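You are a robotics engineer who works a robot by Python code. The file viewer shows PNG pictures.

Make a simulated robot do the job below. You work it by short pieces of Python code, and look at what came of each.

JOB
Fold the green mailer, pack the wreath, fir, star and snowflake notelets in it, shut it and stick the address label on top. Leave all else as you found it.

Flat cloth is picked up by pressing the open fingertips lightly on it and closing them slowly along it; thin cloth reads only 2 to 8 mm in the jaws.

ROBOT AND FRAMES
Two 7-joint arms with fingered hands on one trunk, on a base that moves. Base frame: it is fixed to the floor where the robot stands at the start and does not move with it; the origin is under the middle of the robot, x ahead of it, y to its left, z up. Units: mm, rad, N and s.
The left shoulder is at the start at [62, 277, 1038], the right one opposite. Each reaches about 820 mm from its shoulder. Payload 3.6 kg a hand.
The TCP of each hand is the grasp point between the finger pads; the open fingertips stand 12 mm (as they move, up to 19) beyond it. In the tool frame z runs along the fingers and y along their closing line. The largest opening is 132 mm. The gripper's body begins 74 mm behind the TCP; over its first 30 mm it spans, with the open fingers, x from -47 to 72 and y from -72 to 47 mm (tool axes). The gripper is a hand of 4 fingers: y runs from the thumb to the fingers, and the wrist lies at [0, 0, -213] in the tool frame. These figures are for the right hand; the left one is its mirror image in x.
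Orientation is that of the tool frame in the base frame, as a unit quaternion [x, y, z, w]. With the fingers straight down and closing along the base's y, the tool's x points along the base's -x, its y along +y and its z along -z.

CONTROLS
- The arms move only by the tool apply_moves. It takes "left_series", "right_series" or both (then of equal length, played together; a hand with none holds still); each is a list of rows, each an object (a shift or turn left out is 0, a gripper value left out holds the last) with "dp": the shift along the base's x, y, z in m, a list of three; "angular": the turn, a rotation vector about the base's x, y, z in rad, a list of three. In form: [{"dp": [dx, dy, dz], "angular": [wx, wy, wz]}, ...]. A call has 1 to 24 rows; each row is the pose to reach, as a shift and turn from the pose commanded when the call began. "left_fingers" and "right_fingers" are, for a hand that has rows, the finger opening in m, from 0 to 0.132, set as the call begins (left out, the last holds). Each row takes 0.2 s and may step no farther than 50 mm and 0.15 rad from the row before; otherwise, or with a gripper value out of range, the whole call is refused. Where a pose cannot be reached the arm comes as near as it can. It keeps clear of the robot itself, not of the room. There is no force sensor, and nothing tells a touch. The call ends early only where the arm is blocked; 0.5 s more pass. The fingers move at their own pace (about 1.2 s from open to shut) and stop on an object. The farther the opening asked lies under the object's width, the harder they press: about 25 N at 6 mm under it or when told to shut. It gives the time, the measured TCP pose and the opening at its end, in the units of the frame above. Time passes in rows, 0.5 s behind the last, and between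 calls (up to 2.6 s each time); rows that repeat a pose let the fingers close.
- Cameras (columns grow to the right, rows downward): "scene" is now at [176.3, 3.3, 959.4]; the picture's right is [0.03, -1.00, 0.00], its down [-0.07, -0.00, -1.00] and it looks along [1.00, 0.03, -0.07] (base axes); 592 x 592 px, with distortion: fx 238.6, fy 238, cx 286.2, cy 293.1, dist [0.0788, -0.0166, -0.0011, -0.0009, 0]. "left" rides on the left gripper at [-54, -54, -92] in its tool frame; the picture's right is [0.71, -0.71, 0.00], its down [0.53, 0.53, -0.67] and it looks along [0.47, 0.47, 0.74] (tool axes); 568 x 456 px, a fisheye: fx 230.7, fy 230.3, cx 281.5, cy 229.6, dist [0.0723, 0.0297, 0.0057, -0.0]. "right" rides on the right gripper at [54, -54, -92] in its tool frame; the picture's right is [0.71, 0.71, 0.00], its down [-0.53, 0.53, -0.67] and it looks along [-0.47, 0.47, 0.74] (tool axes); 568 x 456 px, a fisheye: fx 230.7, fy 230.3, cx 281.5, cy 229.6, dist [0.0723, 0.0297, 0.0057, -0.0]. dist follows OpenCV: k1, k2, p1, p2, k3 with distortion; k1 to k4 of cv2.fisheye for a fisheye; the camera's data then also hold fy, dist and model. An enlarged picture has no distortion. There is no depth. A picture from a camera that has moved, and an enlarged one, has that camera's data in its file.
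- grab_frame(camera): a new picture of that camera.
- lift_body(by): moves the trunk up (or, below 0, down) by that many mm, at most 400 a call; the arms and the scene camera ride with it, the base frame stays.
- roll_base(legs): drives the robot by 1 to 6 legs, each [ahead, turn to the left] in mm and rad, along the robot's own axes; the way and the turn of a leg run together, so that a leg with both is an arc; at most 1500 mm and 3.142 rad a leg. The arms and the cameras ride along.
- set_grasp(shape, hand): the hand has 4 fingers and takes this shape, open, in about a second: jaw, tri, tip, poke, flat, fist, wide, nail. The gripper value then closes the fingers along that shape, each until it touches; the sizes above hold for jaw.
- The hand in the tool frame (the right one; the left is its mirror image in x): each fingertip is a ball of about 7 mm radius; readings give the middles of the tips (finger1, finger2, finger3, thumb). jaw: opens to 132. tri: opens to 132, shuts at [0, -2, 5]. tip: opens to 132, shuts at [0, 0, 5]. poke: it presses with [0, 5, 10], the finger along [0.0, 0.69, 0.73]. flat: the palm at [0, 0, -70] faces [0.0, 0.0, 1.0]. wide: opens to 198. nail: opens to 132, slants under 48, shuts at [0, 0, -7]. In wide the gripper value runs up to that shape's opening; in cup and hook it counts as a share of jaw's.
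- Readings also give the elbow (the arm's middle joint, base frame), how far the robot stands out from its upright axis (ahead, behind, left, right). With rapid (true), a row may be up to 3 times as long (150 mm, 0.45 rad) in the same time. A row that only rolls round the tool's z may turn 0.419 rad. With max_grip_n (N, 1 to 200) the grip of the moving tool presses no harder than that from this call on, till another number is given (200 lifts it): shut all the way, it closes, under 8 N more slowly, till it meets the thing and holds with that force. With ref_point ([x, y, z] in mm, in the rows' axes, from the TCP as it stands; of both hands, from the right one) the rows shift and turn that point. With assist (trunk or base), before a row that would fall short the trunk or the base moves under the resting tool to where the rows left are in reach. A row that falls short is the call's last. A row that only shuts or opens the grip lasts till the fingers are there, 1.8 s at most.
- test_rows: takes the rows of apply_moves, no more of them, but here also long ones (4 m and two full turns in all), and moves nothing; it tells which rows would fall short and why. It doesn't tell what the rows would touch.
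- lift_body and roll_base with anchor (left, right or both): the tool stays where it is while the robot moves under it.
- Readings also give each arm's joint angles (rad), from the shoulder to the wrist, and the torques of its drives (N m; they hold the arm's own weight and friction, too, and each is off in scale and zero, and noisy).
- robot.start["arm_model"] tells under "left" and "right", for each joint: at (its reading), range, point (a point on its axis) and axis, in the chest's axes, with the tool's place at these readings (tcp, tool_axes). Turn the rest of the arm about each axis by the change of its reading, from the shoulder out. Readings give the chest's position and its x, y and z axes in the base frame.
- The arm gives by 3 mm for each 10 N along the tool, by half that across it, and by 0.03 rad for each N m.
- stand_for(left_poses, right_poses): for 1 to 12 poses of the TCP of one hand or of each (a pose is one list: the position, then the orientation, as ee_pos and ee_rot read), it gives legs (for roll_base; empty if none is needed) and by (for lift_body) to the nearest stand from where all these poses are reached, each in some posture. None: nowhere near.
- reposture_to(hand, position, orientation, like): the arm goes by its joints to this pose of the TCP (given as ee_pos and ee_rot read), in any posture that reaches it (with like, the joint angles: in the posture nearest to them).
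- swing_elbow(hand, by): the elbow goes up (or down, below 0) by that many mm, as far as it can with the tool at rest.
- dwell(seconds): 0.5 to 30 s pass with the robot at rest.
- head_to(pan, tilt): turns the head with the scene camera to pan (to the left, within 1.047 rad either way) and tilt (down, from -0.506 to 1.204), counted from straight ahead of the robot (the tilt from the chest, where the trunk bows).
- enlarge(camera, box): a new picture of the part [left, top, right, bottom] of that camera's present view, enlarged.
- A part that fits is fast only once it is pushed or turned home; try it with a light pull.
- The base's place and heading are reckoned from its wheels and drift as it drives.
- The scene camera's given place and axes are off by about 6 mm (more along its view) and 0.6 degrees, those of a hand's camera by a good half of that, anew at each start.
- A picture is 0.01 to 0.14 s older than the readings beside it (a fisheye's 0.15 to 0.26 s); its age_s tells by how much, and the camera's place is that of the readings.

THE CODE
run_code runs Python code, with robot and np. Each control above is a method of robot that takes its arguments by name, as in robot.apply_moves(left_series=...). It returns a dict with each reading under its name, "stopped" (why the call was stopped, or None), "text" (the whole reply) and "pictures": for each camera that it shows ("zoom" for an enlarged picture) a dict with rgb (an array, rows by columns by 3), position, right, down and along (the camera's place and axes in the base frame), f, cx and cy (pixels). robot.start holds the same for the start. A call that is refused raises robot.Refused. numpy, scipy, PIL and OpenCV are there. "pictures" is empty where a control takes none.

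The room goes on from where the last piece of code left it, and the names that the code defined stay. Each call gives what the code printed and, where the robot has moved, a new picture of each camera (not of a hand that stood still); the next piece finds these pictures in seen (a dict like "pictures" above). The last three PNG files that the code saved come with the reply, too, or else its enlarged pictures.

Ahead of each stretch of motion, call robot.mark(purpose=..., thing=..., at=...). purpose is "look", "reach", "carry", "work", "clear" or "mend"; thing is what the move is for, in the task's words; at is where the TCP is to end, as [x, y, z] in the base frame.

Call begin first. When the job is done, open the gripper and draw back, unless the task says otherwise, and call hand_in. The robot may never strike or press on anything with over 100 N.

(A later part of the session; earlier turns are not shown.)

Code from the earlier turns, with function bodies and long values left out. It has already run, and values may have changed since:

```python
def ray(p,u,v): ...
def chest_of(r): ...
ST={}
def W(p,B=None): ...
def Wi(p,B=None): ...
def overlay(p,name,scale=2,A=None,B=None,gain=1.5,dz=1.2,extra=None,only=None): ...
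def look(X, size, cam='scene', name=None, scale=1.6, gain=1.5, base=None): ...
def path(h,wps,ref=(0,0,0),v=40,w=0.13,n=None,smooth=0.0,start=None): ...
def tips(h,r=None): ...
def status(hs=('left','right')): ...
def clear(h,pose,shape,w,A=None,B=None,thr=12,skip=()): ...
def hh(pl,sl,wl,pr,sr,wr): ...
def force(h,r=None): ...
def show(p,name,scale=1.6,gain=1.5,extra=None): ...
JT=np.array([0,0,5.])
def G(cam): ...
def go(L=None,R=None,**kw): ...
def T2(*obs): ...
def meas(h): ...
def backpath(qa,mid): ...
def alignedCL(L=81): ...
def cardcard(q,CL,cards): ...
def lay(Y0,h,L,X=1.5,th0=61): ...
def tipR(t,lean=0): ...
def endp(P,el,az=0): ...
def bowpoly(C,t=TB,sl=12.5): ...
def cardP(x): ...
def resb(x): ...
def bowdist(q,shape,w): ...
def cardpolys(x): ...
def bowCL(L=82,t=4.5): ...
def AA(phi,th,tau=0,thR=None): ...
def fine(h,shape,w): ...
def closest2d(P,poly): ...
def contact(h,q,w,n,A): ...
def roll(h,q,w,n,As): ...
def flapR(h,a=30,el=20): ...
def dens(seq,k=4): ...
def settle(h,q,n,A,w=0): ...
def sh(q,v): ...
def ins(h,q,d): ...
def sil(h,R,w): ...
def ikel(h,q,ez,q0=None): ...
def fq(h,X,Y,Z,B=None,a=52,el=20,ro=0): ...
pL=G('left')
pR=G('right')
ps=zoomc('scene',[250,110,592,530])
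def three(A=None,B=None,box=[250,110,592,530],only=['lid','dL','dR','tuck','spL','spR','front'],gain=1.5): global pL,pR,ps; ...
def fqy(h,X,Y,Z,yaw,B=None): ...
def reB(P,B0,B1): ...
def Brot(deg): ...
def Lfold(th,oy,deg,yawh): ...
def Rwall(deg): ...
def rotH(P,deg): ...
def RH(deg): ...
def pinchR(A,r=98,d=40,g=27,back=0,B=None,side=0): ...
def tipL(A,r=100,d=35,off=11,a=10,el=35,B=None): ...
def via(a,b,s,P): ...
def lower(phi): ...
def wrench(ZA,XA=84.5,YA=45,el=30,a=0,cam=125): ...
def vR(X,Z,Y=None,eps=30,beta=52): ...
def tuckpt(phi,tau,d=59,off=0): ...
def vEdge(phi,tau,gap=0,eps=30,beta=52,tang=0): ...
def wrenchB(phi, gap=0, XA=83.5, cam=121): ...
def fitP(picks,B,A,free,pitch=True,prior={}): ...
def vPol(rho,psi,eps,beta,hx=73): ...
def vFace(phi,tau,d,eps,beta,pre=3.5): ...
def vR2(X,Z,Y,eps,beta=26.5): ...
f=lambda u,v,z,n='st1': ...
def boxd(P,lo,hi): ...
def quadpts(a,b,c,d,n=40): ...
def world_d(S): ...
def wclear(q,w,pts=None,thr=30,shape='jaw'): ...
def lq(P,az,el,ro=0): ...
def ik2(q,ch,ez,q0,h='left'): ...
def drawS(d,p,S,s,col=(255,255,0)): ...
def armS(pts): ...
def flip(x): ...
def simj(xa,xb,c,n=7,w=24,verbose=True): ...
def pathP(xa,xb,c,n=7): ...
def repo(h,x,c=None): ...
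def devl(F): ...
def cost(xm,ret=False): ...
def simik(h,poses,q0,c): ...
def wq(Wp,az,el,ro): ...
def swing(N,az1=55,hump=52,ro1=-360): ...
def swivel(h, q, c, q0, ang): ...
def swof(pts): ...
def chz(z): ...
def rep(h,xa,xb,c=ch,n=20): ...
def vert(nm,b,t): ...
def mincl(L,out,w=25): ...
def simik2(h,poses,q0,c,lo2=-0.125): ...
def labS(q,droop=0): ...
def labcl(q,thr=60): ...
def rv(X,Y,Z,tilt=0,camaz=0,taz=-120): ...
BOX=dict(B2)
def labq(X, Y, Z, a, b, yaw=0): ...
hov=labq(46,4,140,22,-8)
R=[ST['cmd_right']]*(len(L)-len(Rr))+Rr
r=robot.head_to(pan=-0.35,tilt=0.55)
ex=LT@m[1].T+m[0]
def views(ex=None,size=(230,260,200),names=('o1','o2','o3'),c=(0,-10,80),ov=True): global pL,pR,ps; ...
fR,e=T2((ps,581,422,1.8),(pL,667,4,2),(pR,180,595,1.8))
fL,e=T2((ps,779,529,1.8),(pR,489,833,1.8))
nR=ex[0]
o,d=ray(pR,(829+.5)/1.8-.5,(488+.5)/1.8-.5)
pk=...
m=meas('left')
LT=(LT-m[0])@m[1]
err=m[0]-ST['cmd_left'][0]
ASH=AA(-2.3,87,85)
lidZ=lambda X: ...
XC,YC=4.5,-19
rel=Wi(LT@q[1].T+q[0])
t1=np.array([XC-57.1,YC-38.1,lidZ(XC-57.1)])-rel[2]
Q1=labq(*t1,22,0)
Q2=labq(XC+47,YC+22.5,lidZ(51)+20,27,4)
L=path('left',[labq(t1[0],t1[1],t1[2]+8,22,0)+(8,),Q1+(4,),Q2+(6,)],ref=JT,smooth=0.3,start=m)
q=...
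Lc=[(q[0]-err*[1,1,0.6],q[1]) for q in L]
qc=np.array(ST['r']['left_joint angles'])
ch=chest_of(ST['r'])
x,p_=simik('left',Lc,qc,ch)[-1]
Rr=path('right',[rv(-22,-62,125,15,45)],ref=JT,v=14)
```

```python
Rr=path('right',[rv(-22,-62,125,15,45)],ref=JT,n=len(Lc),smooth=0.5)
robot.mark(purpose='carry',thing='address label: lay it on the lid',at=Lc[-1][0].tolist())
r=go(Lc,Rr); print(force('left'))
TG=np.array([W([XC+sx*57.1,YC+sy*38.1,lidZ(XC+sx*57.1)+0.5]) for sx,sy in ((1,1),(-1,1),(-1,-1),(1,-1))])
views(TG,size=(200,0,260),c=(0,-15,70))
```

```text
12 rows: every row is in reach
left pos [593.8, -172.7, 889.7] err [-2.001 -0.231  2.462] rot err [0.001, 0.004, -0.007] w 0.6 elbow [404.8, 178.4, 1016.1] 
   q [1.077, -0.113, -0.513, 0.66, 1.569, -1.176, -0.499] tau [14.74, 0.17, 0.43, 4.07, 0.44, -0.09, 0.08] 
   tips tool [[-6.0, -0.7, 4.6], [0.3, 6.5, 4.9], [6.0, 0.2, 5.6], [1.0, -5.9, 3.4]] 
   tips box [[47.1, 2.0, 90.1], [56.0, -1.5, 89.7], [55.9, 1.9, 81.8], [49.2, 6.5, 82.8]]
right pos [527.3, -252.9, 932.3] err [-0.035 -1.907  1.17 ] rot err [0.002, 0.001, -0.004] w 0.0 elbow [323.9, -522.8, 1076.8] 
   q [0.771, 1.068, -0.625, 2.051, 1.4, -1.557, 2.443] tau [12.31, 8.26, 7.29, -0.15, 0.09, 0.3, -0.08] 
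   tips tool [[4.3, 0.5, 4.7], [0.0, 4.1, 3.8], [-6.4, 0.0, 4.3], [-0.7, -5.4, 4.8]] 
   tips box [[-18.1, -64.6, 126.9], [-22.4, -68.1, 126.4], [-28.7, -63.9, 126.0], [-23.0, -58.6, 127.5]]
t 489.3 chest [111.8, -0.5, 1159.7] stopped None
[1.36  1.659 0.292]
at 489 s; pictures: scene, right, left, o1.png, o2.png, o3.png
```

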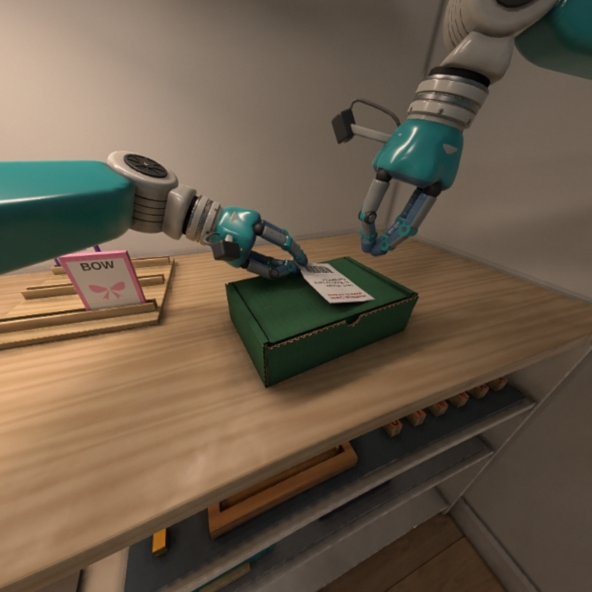

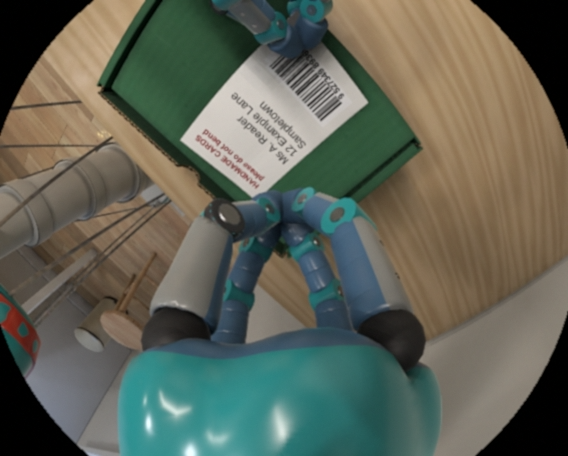

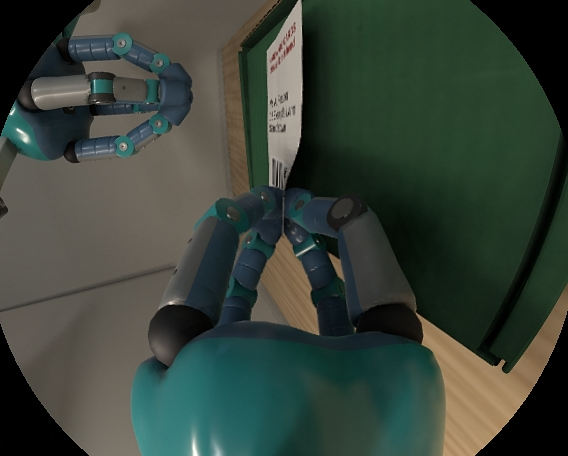

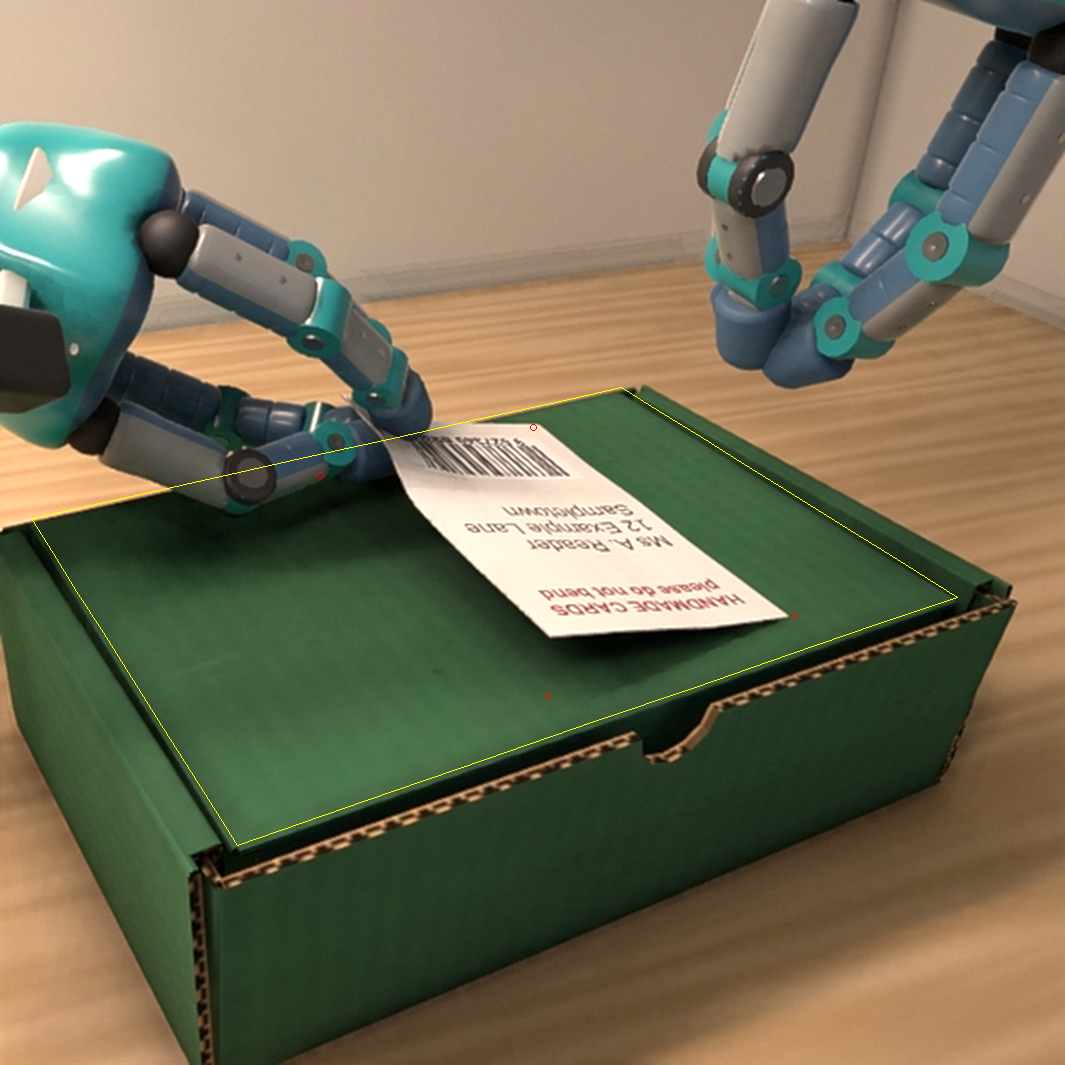

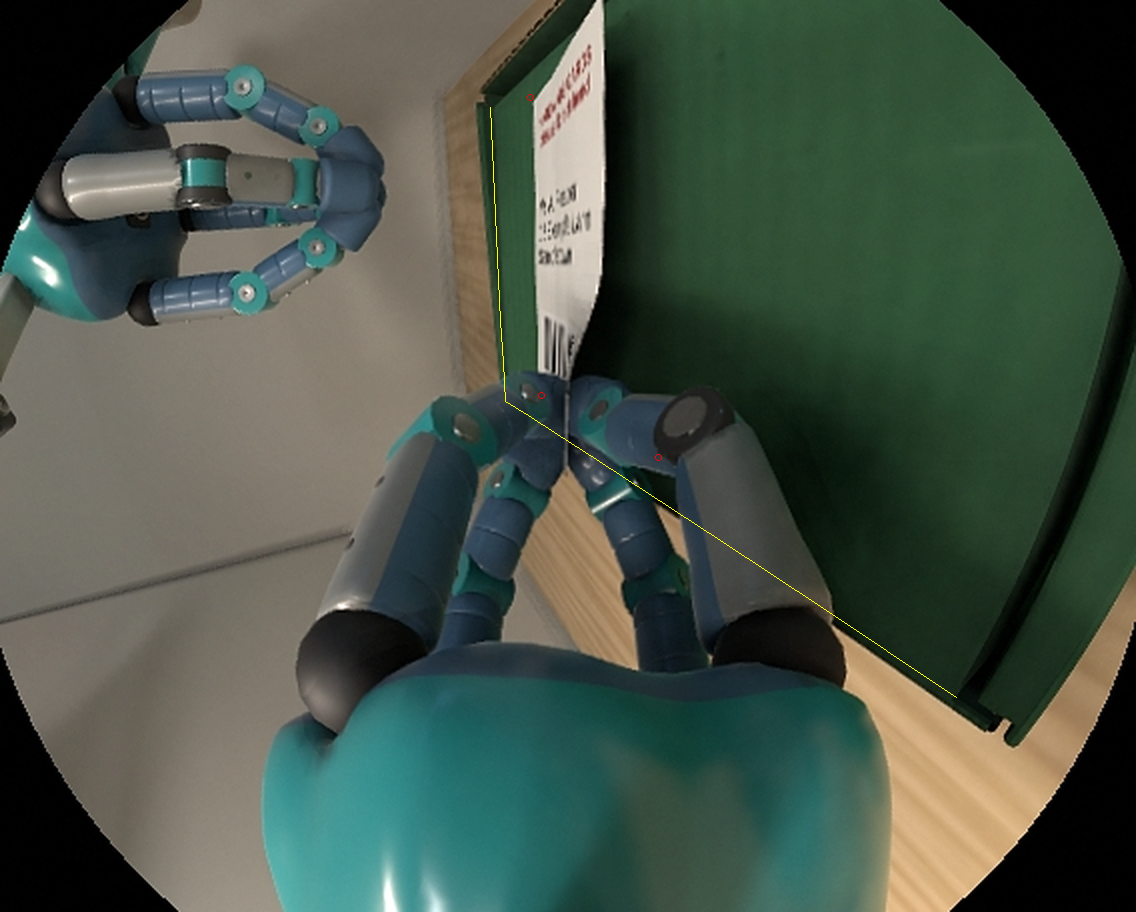

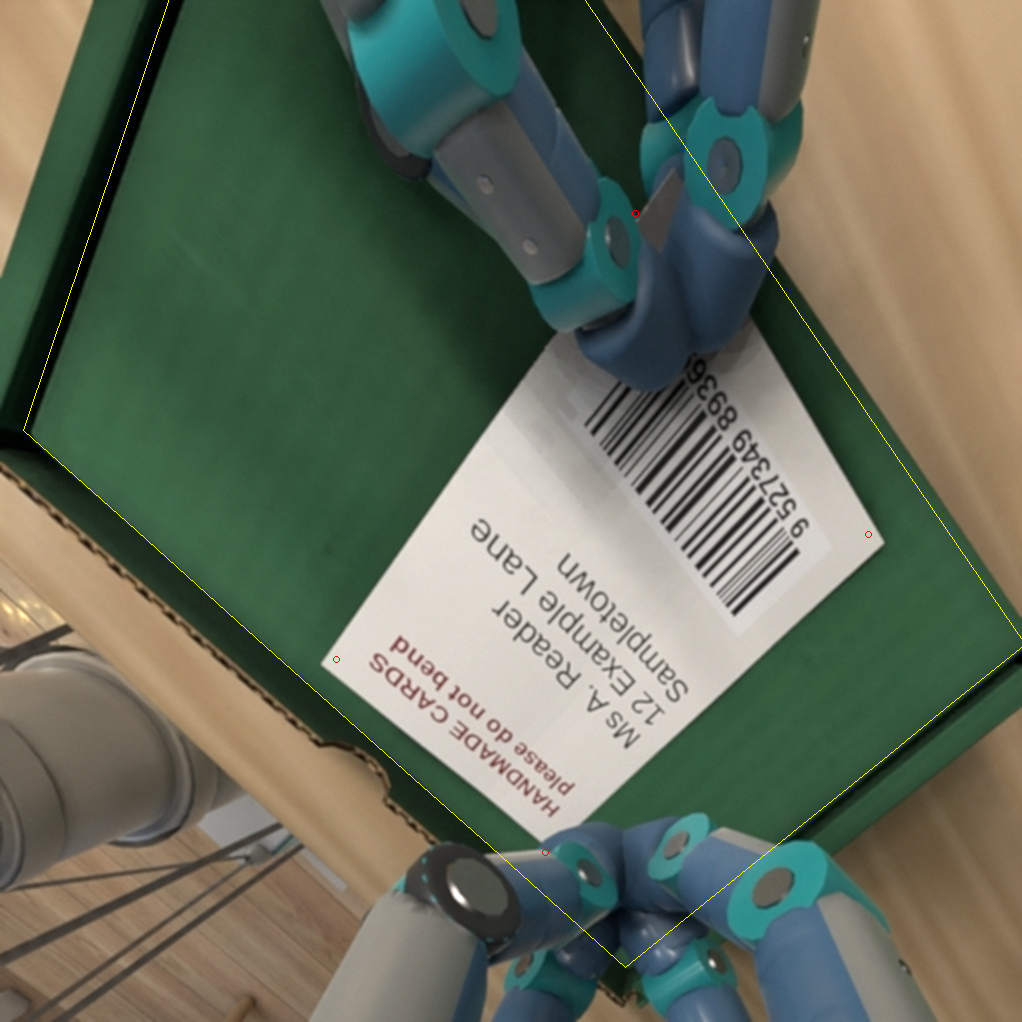

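```python
F0=force('right')
R=path('right',[rv(-24,-42,82,7,45)+(16,),rv(-24,-42,66,6,45)+(4,)],ref=JT,smooth=0.3); R=R+[R[-1]]
print(min(hh(meas('left'),'jaw',0,q,'jaw',0) for q in R))
robot.mark(purpose='work',thing='address label: press it onto the lid',at=R[-1][0].tolist())
r=go(None,R); print(force('right')-F0)
views(TG,size=(200,0,260),c=(0,-15,70))
```

```text
(31.0, 'f1', 'cam')
8 rows: every row is in reach
right pos [523.6, -230.7, 877.4] err [ 0.5   -0.001  5.127] rot err [0.005, -0.003, -0.008] w 0.0 elbow [349.5, -489.1, 1050.3] 
   q [0.817, 0.929, -0.798, 1.988, 1.239, -1.628, 2.512] tau [11.06, 4.59, 4.37, -0.17, -0.03, 0.42, -0.08] 
   tips tool [[4.3, 0.5, 4.7], [0.0, 4.1, 3.8], [-6.4, 0.0, 4.3], [-0.7, -5.4, 4.8]] 
   tips box [[-19.2, -42.6, 71.6], [-23.6, -46.2, 71.9], [-29.9, -42.0, 71.5], [-24.2, -36.7, 71.8]]
t 491.4 chest [111.1, -0.2, 1159.8] stopped None
[-1.209 -2.203 10.216]
at 491 s; pictures: scene, right, o1.png, o2.png, o3.png
```

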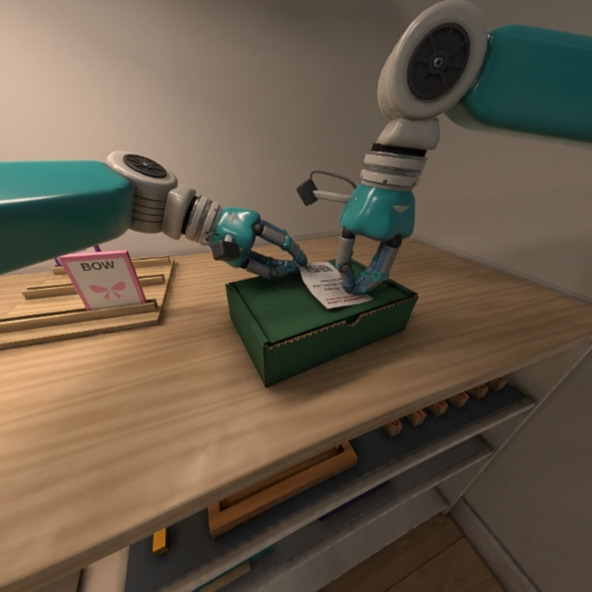

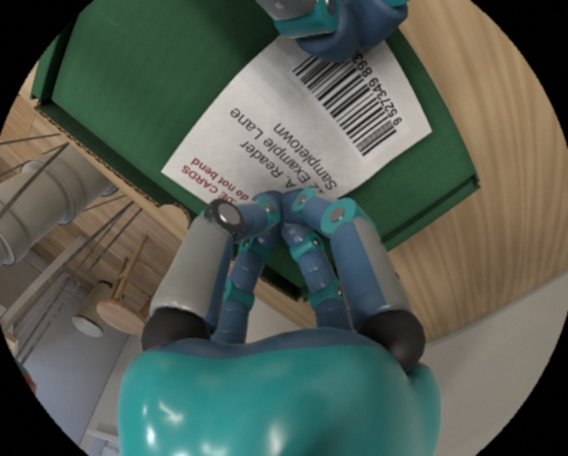

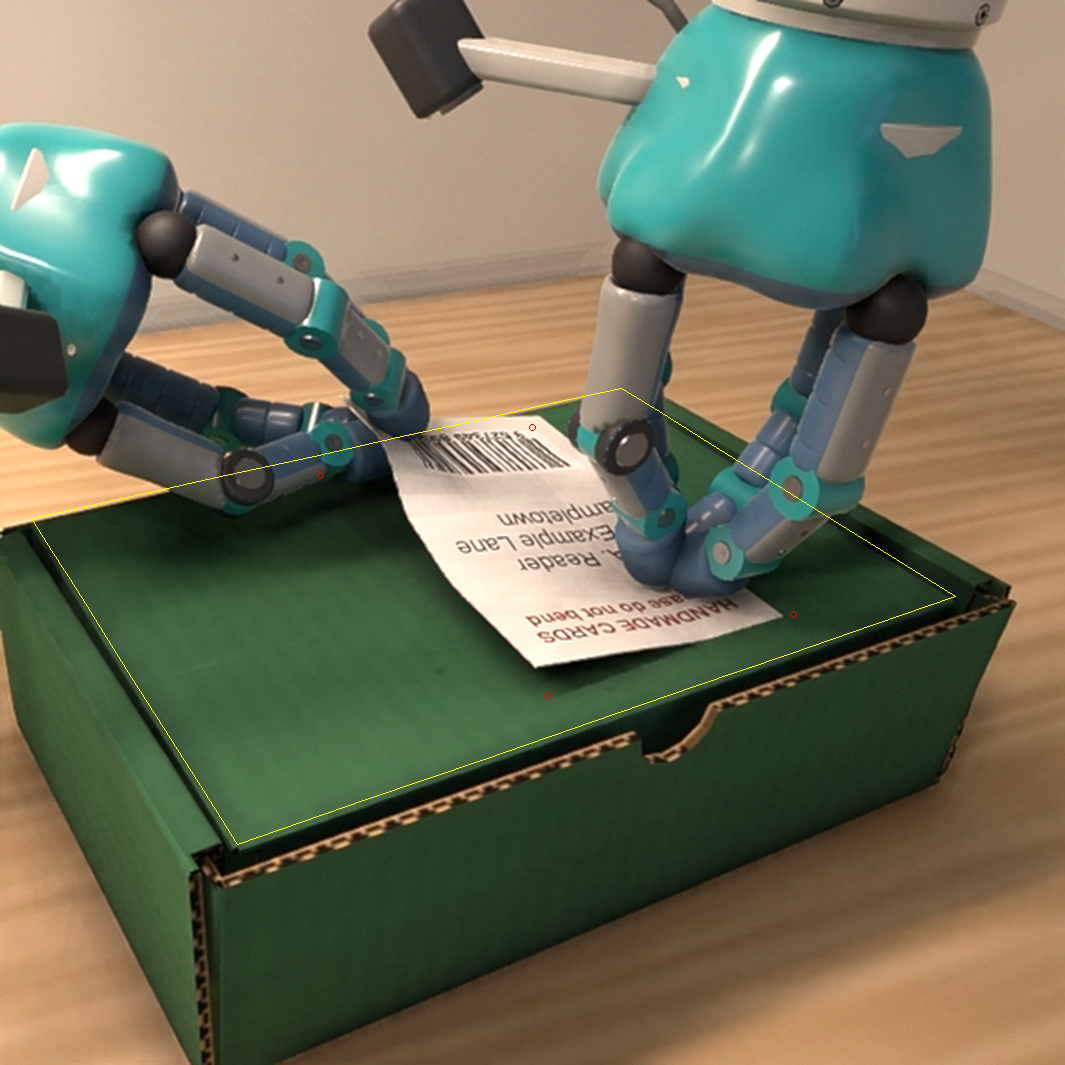

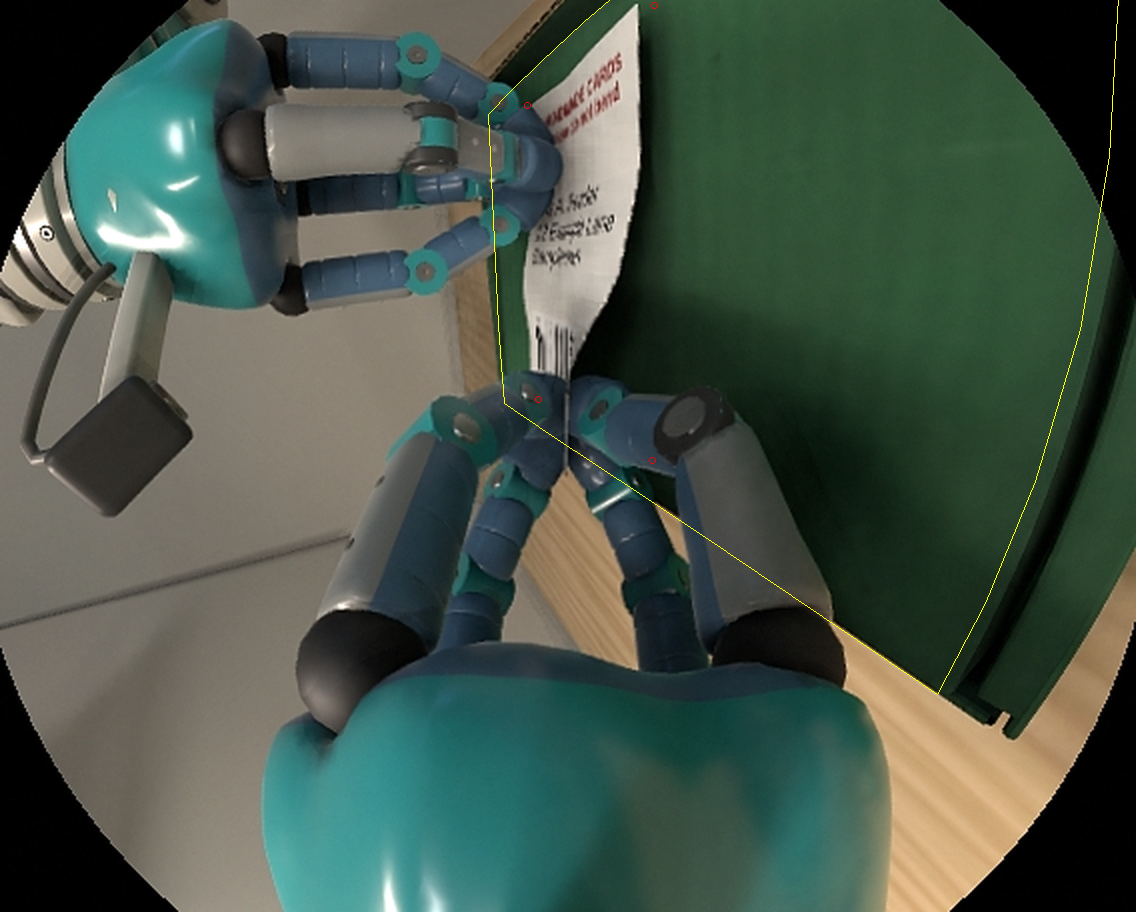

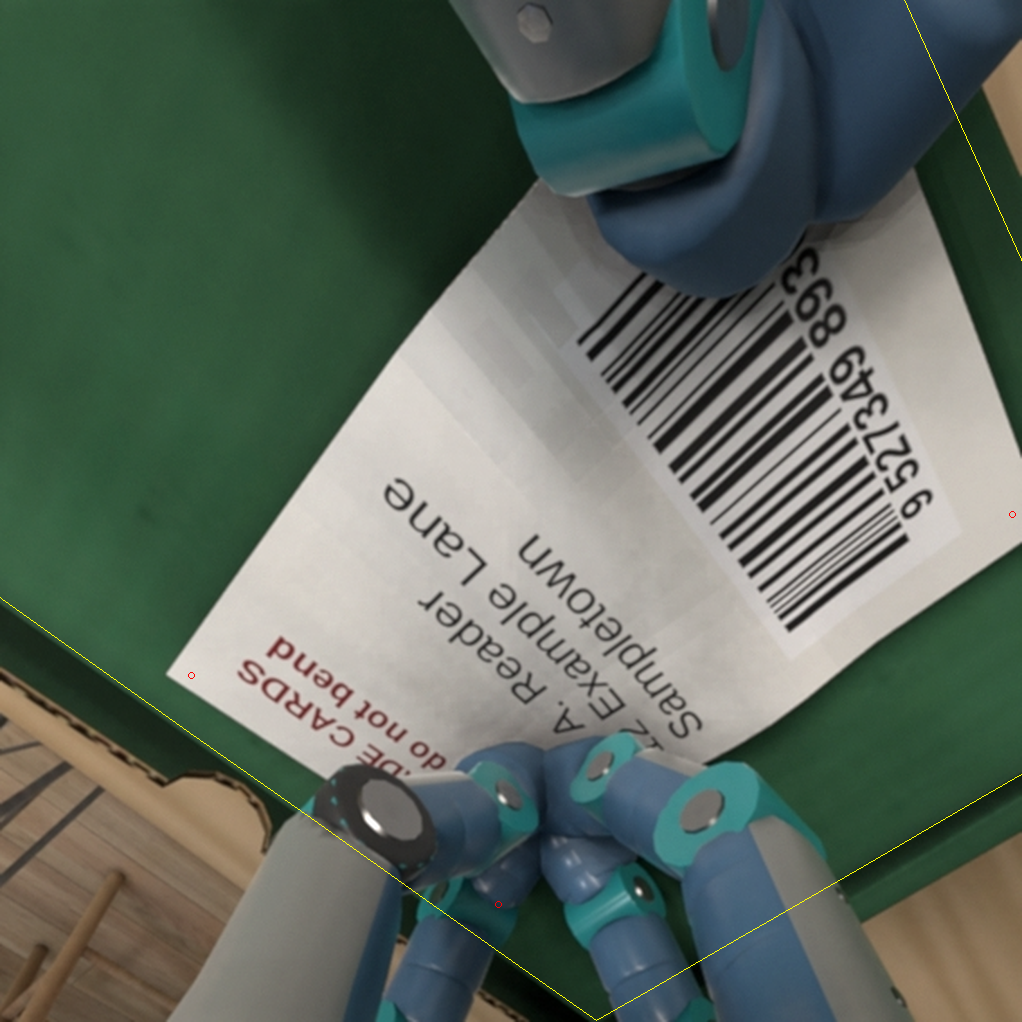

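```python
c=ST['cmd_left']; L=[sh(c,v) for v in ([0,0,1],[0,0,2.5],[0,0.5,3.5],[0,1,4])]
robot.mark(purpose='clear',thing='address label: let go of its corner',at=L[-1][0].tolist())
r=go(L,lf=19,max_grip_n=200)
views(TG,size=(200,0,260),c=(0,-15,70))
```

```text
4 rows: every row is in reach
left pos [593.0, -171.7, 893.1] err [-2.674 -0.223  1.862] rot err [-0.001, 0.004, -0.006] w 22.1 elbow [403.6, 184.4, 1019.2] 
   q [1.073, -0.106, -0.515, 0.682, 1.566, -1.18, -0.482] tau [15.65, 1.6, 0.86, 3.25, 0.36, -0.12, 0.0] 
   tips tool [[-16.5, 0.4, 5.3], [0.0, 17.5, 5.7], [12.7, -0.4, 2.7], [0.1, -14.6, 3.8]] 
   tips box [[39.4, 0.8, 101.0], [61.7, -7.0, 99.2], [60.6, 6.4, 81.6], [42.4, 11.9, 81.8]]
t 492.7 chest [111.2, -0.4, 1159.8] stopped None
at 493 s; pictures: scene, left, o1.png, o2.png, o3.png
```

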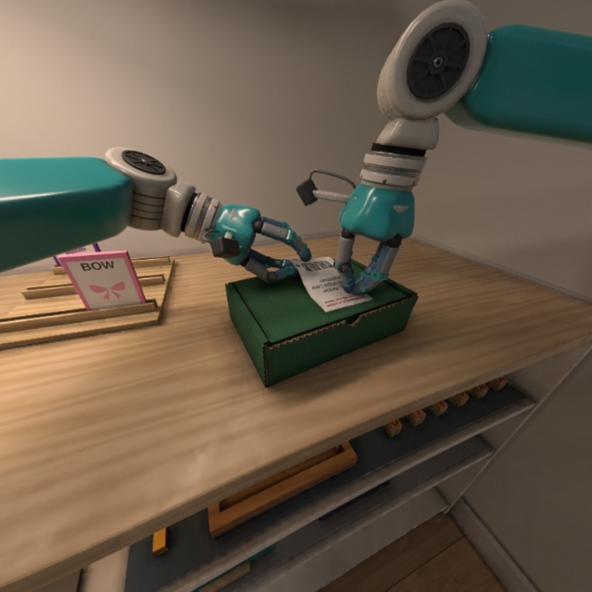

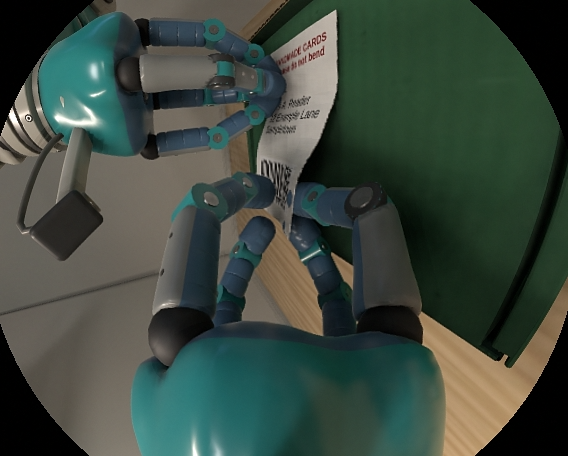

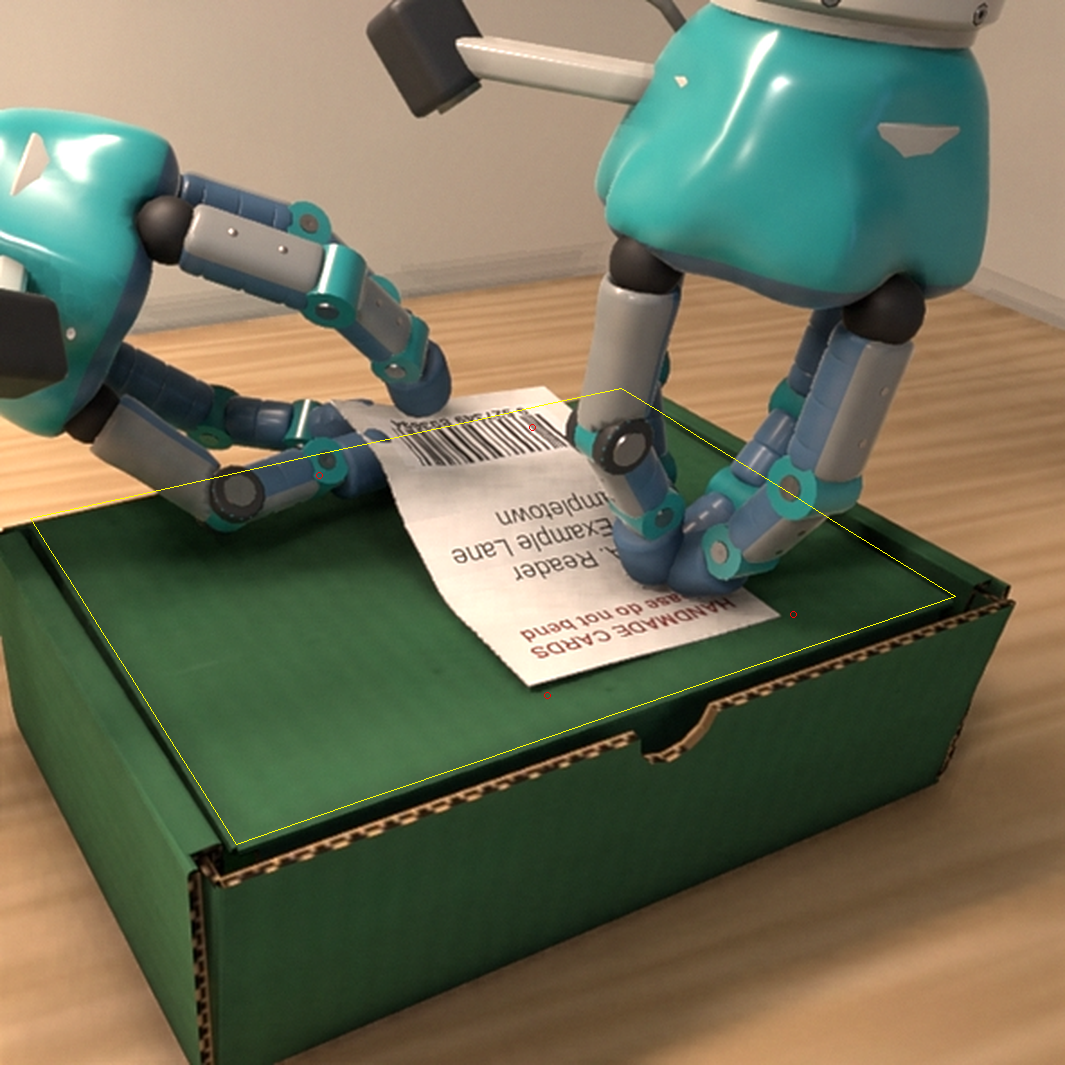

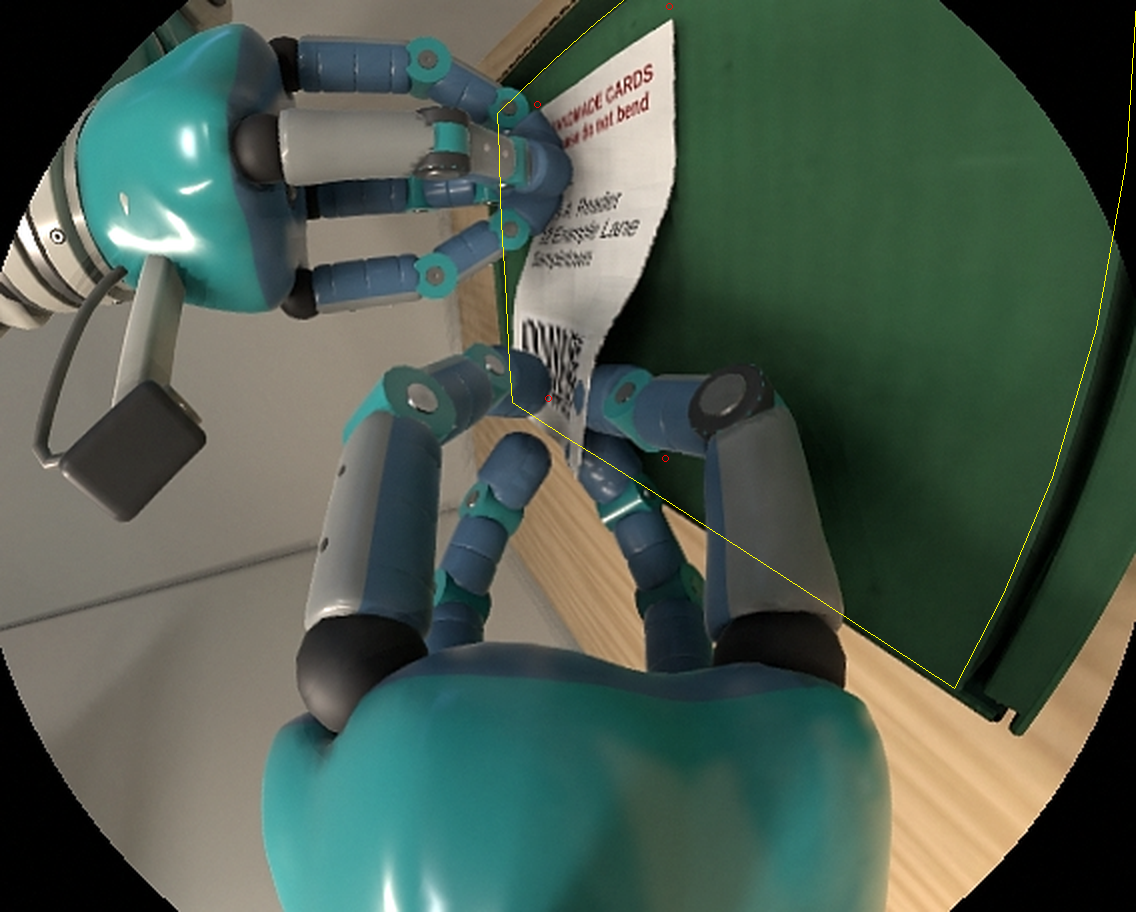

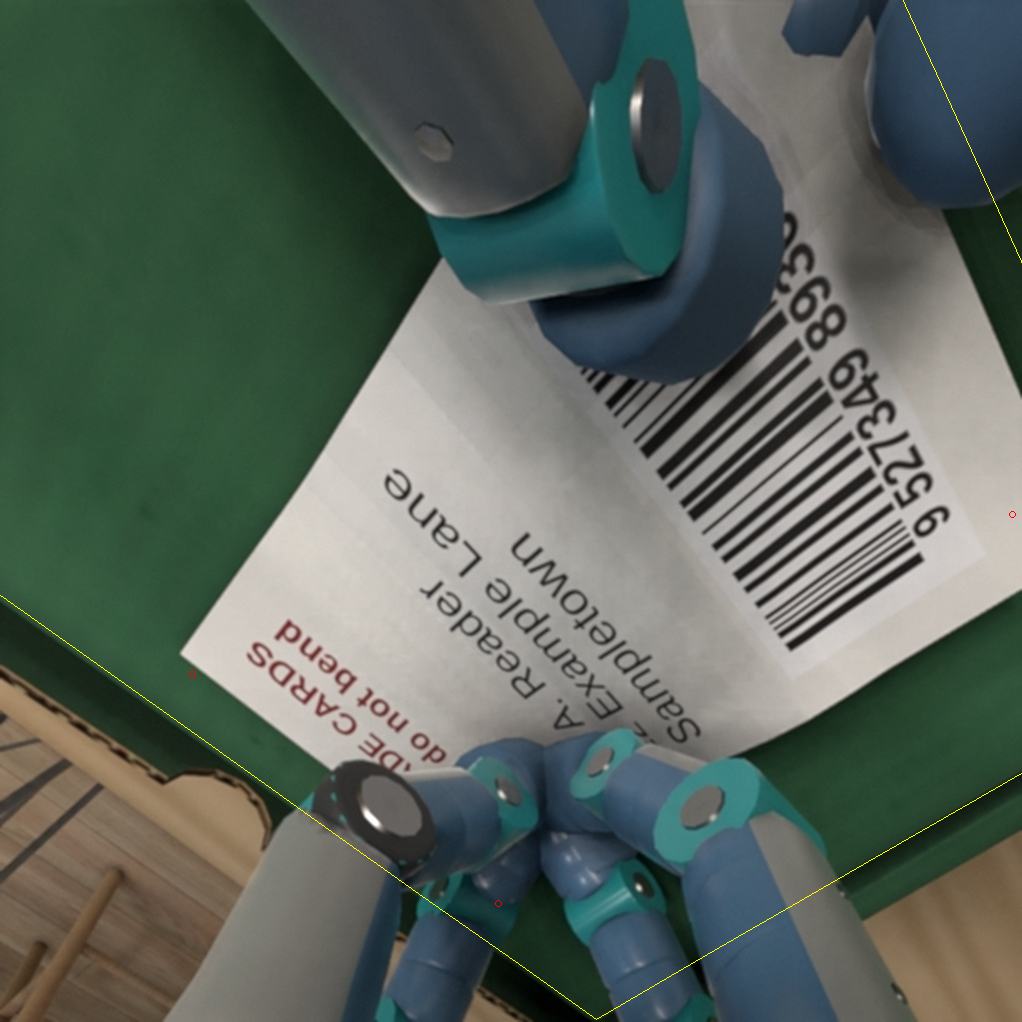

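```python
c=ST['cmd_left']; L=path('left',[sh(c,[3,12,3])+(6,),sh(c,[6,32,8])+(8,),sh(c,[0,75,55])+(22,)],ref=JT,smooth=0.4)
qc=np.array(ST['r']['left_joint angles']); out=simik('left',L,qc,chest_of(ST['r'])); print(mincl(L,out,20),[clear('left',(q[0]+[-2,0,2],q[1]),'jaw',19,ASH,thr=4) for q in L])
robot.mark(purpose='clear',thing='address label: draw the left hand back',at=L[-1][0].tolist())
r=go(L)
views(TG,size=(200,0,300),c=(0,-15,70))
```

```text
(36.3, 'bow:body') [{}, {}, {}, {}, {}, {}, {}, {}]
8 rows: every row is in reach
left pos [584.1, -99.2, 948.9] err [-2.013 -2.111  2.662] rot err [-0.001, 0.005, -0.004] w 17.1 elbow [401.1, 258.8, 986.7] 
   q [0.935, 0.112, -0.503, 1.171, 1.545, -1.302, -0.201] tau [15.26, 0.16, 1.29, 3.65, 0.44, 0.2, 0.02] 
   tips tool [[-12.7, 0.3, 4.0], [-0.5, 15.5, 4.8], [10.6, -0.1, 4.2], [0.3, -15.7, 5.5]] 
   tips box [[42.9, 75.4, 154.8], [60.8, 67.8, 154.6], [59.2, 77.8, 138.3], [41.7, 84.1, 136.0]]
t 495.6 chest [111.5, -0.1, 1159.7] stopped None
at 496 s; pictures: scene, left, o1.png, o2.png, o3.png
```

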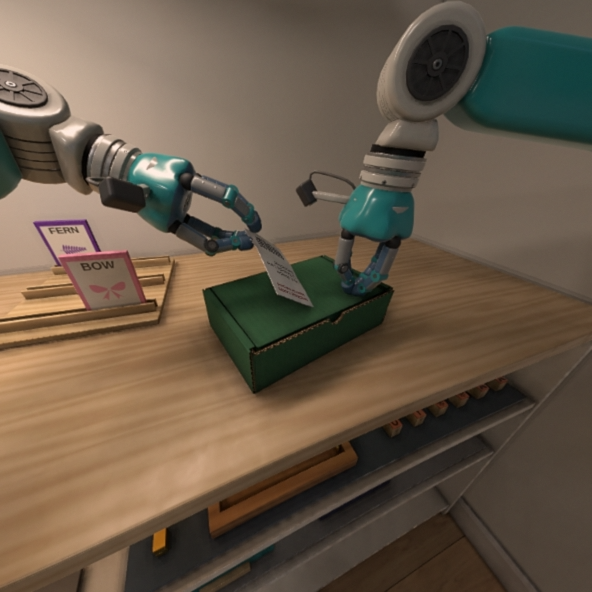

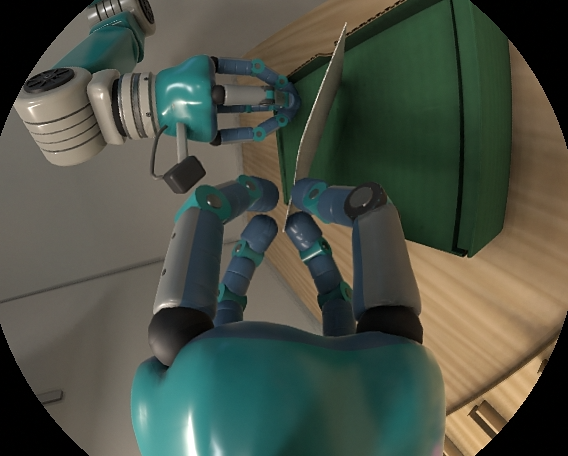

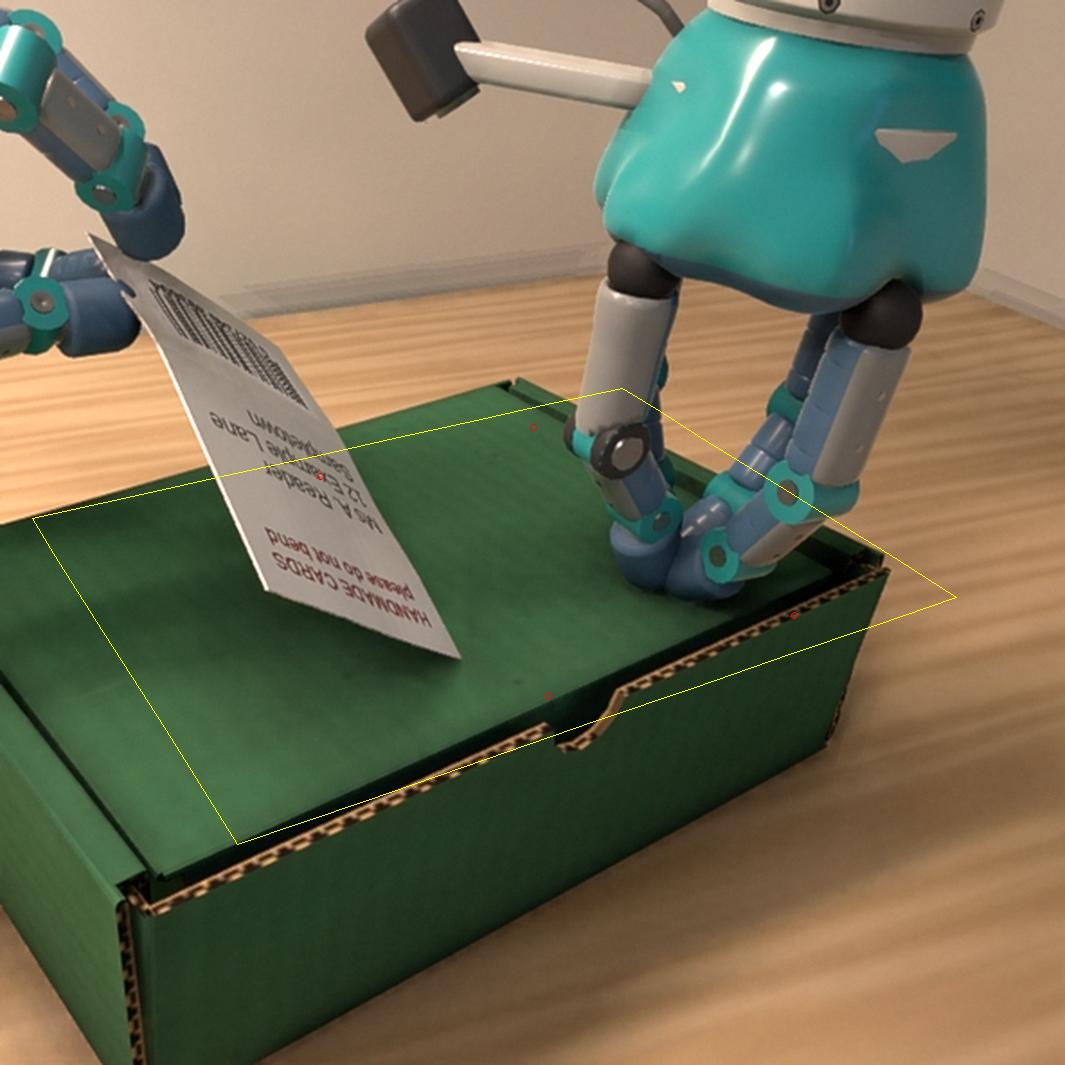

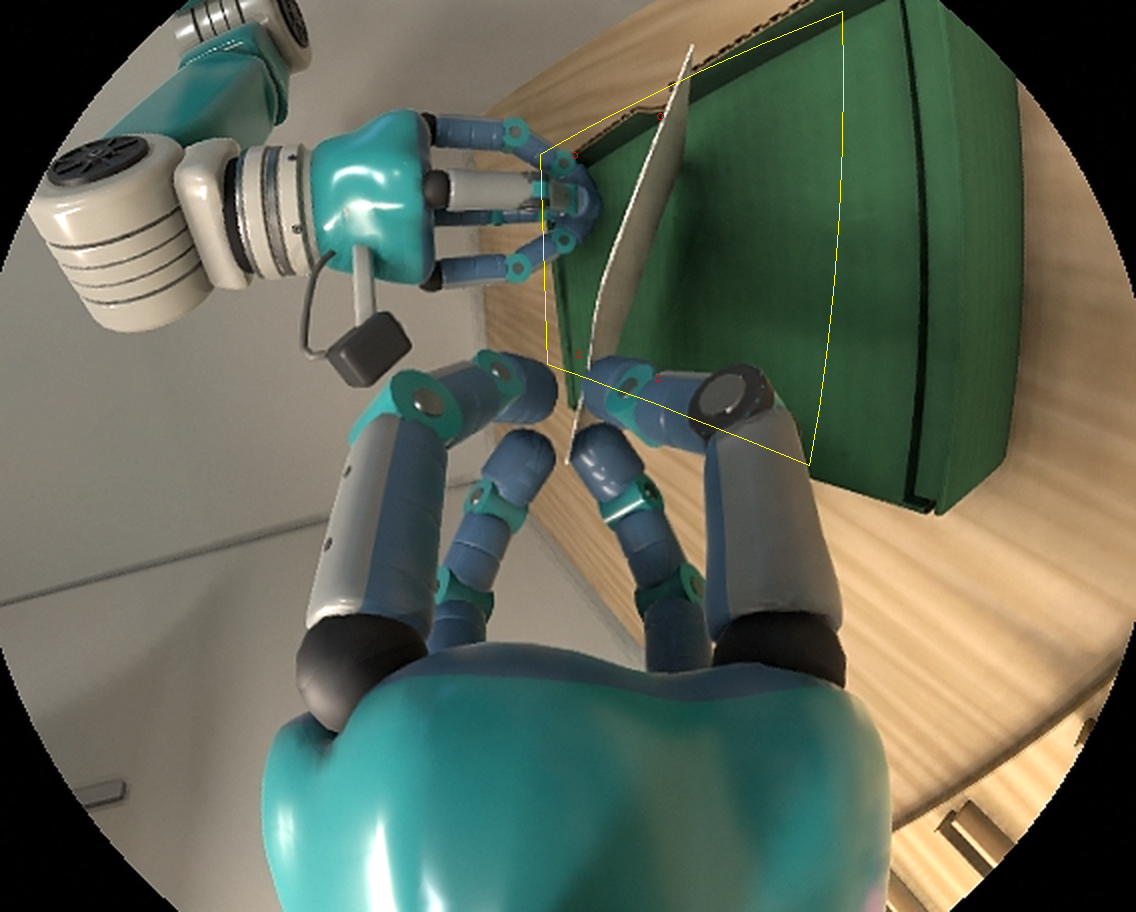

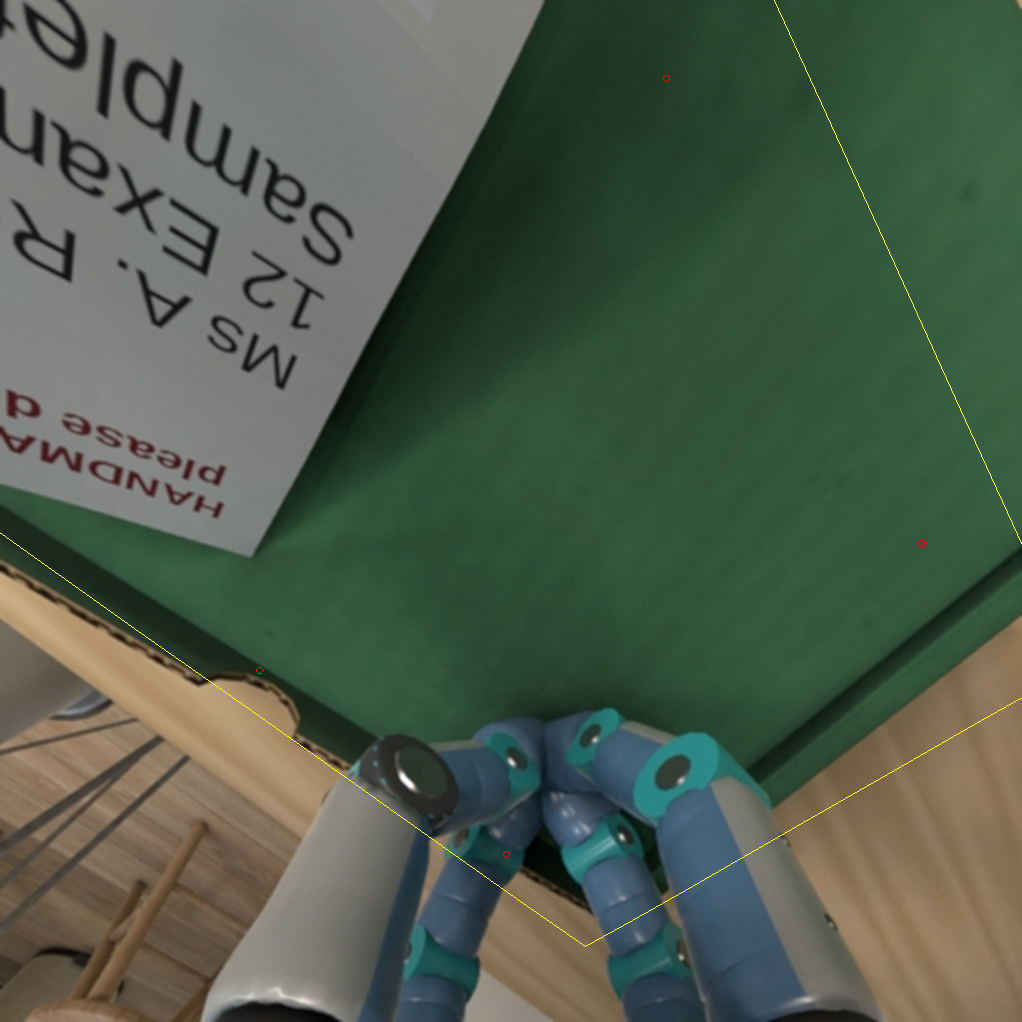

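```python
T=tips('left'); print(Wi(T).round(1),force('left'),force('right')-F0); status(['right'])
p=look(T[2:].mean(0),90,'left','z1',1.6,1.5); p=look(T[2:].mean(0),55,'scene','z2',1.6,1.6)
pRf=G('right'); show(pRf,'v0',2,1.3)
```

```text
[[ 42.9  75.4 154.8]
 [ 60.8  67.8 154.6]
 [ 59.2  77.8 138.3]
 [ 41.7  84.1 136. ]] [1.059 4.403 1.026] [0.093 0.223 7.818]
right pos [525.4, -230.9, 875.4] err [ 2.3   -0.201  3.127] rot err [0.007, -0.005, -0.004] w 0.0 elbow [349.2, -486.2, 1052.4] 
   q [0.815, 0.927, -0.799, 1.986, 1.237, -1.625, 2.512] tau [10.72, 6.45, 4.98, -0.19, 0.0, -0.06, -0.06] 
   tips tool [[4.4, -0.7, 3.9], [0.0, 4.1, 3.8], [-6.4, 0.0, 4.3], [-0.7, -5.4, 4.8]] 
   tips box [[-17.4, -41.9, 70.5], [-21.8, -46.7, 69.9], [-28.1, -42.5, 69.5], [-22.4, -37.1, 69.8]]
t 495.6 chest [111.5, -0.1, 1159.7] stopped None
at 496 s; pictures: z1.png, z2.png, v0.png
```

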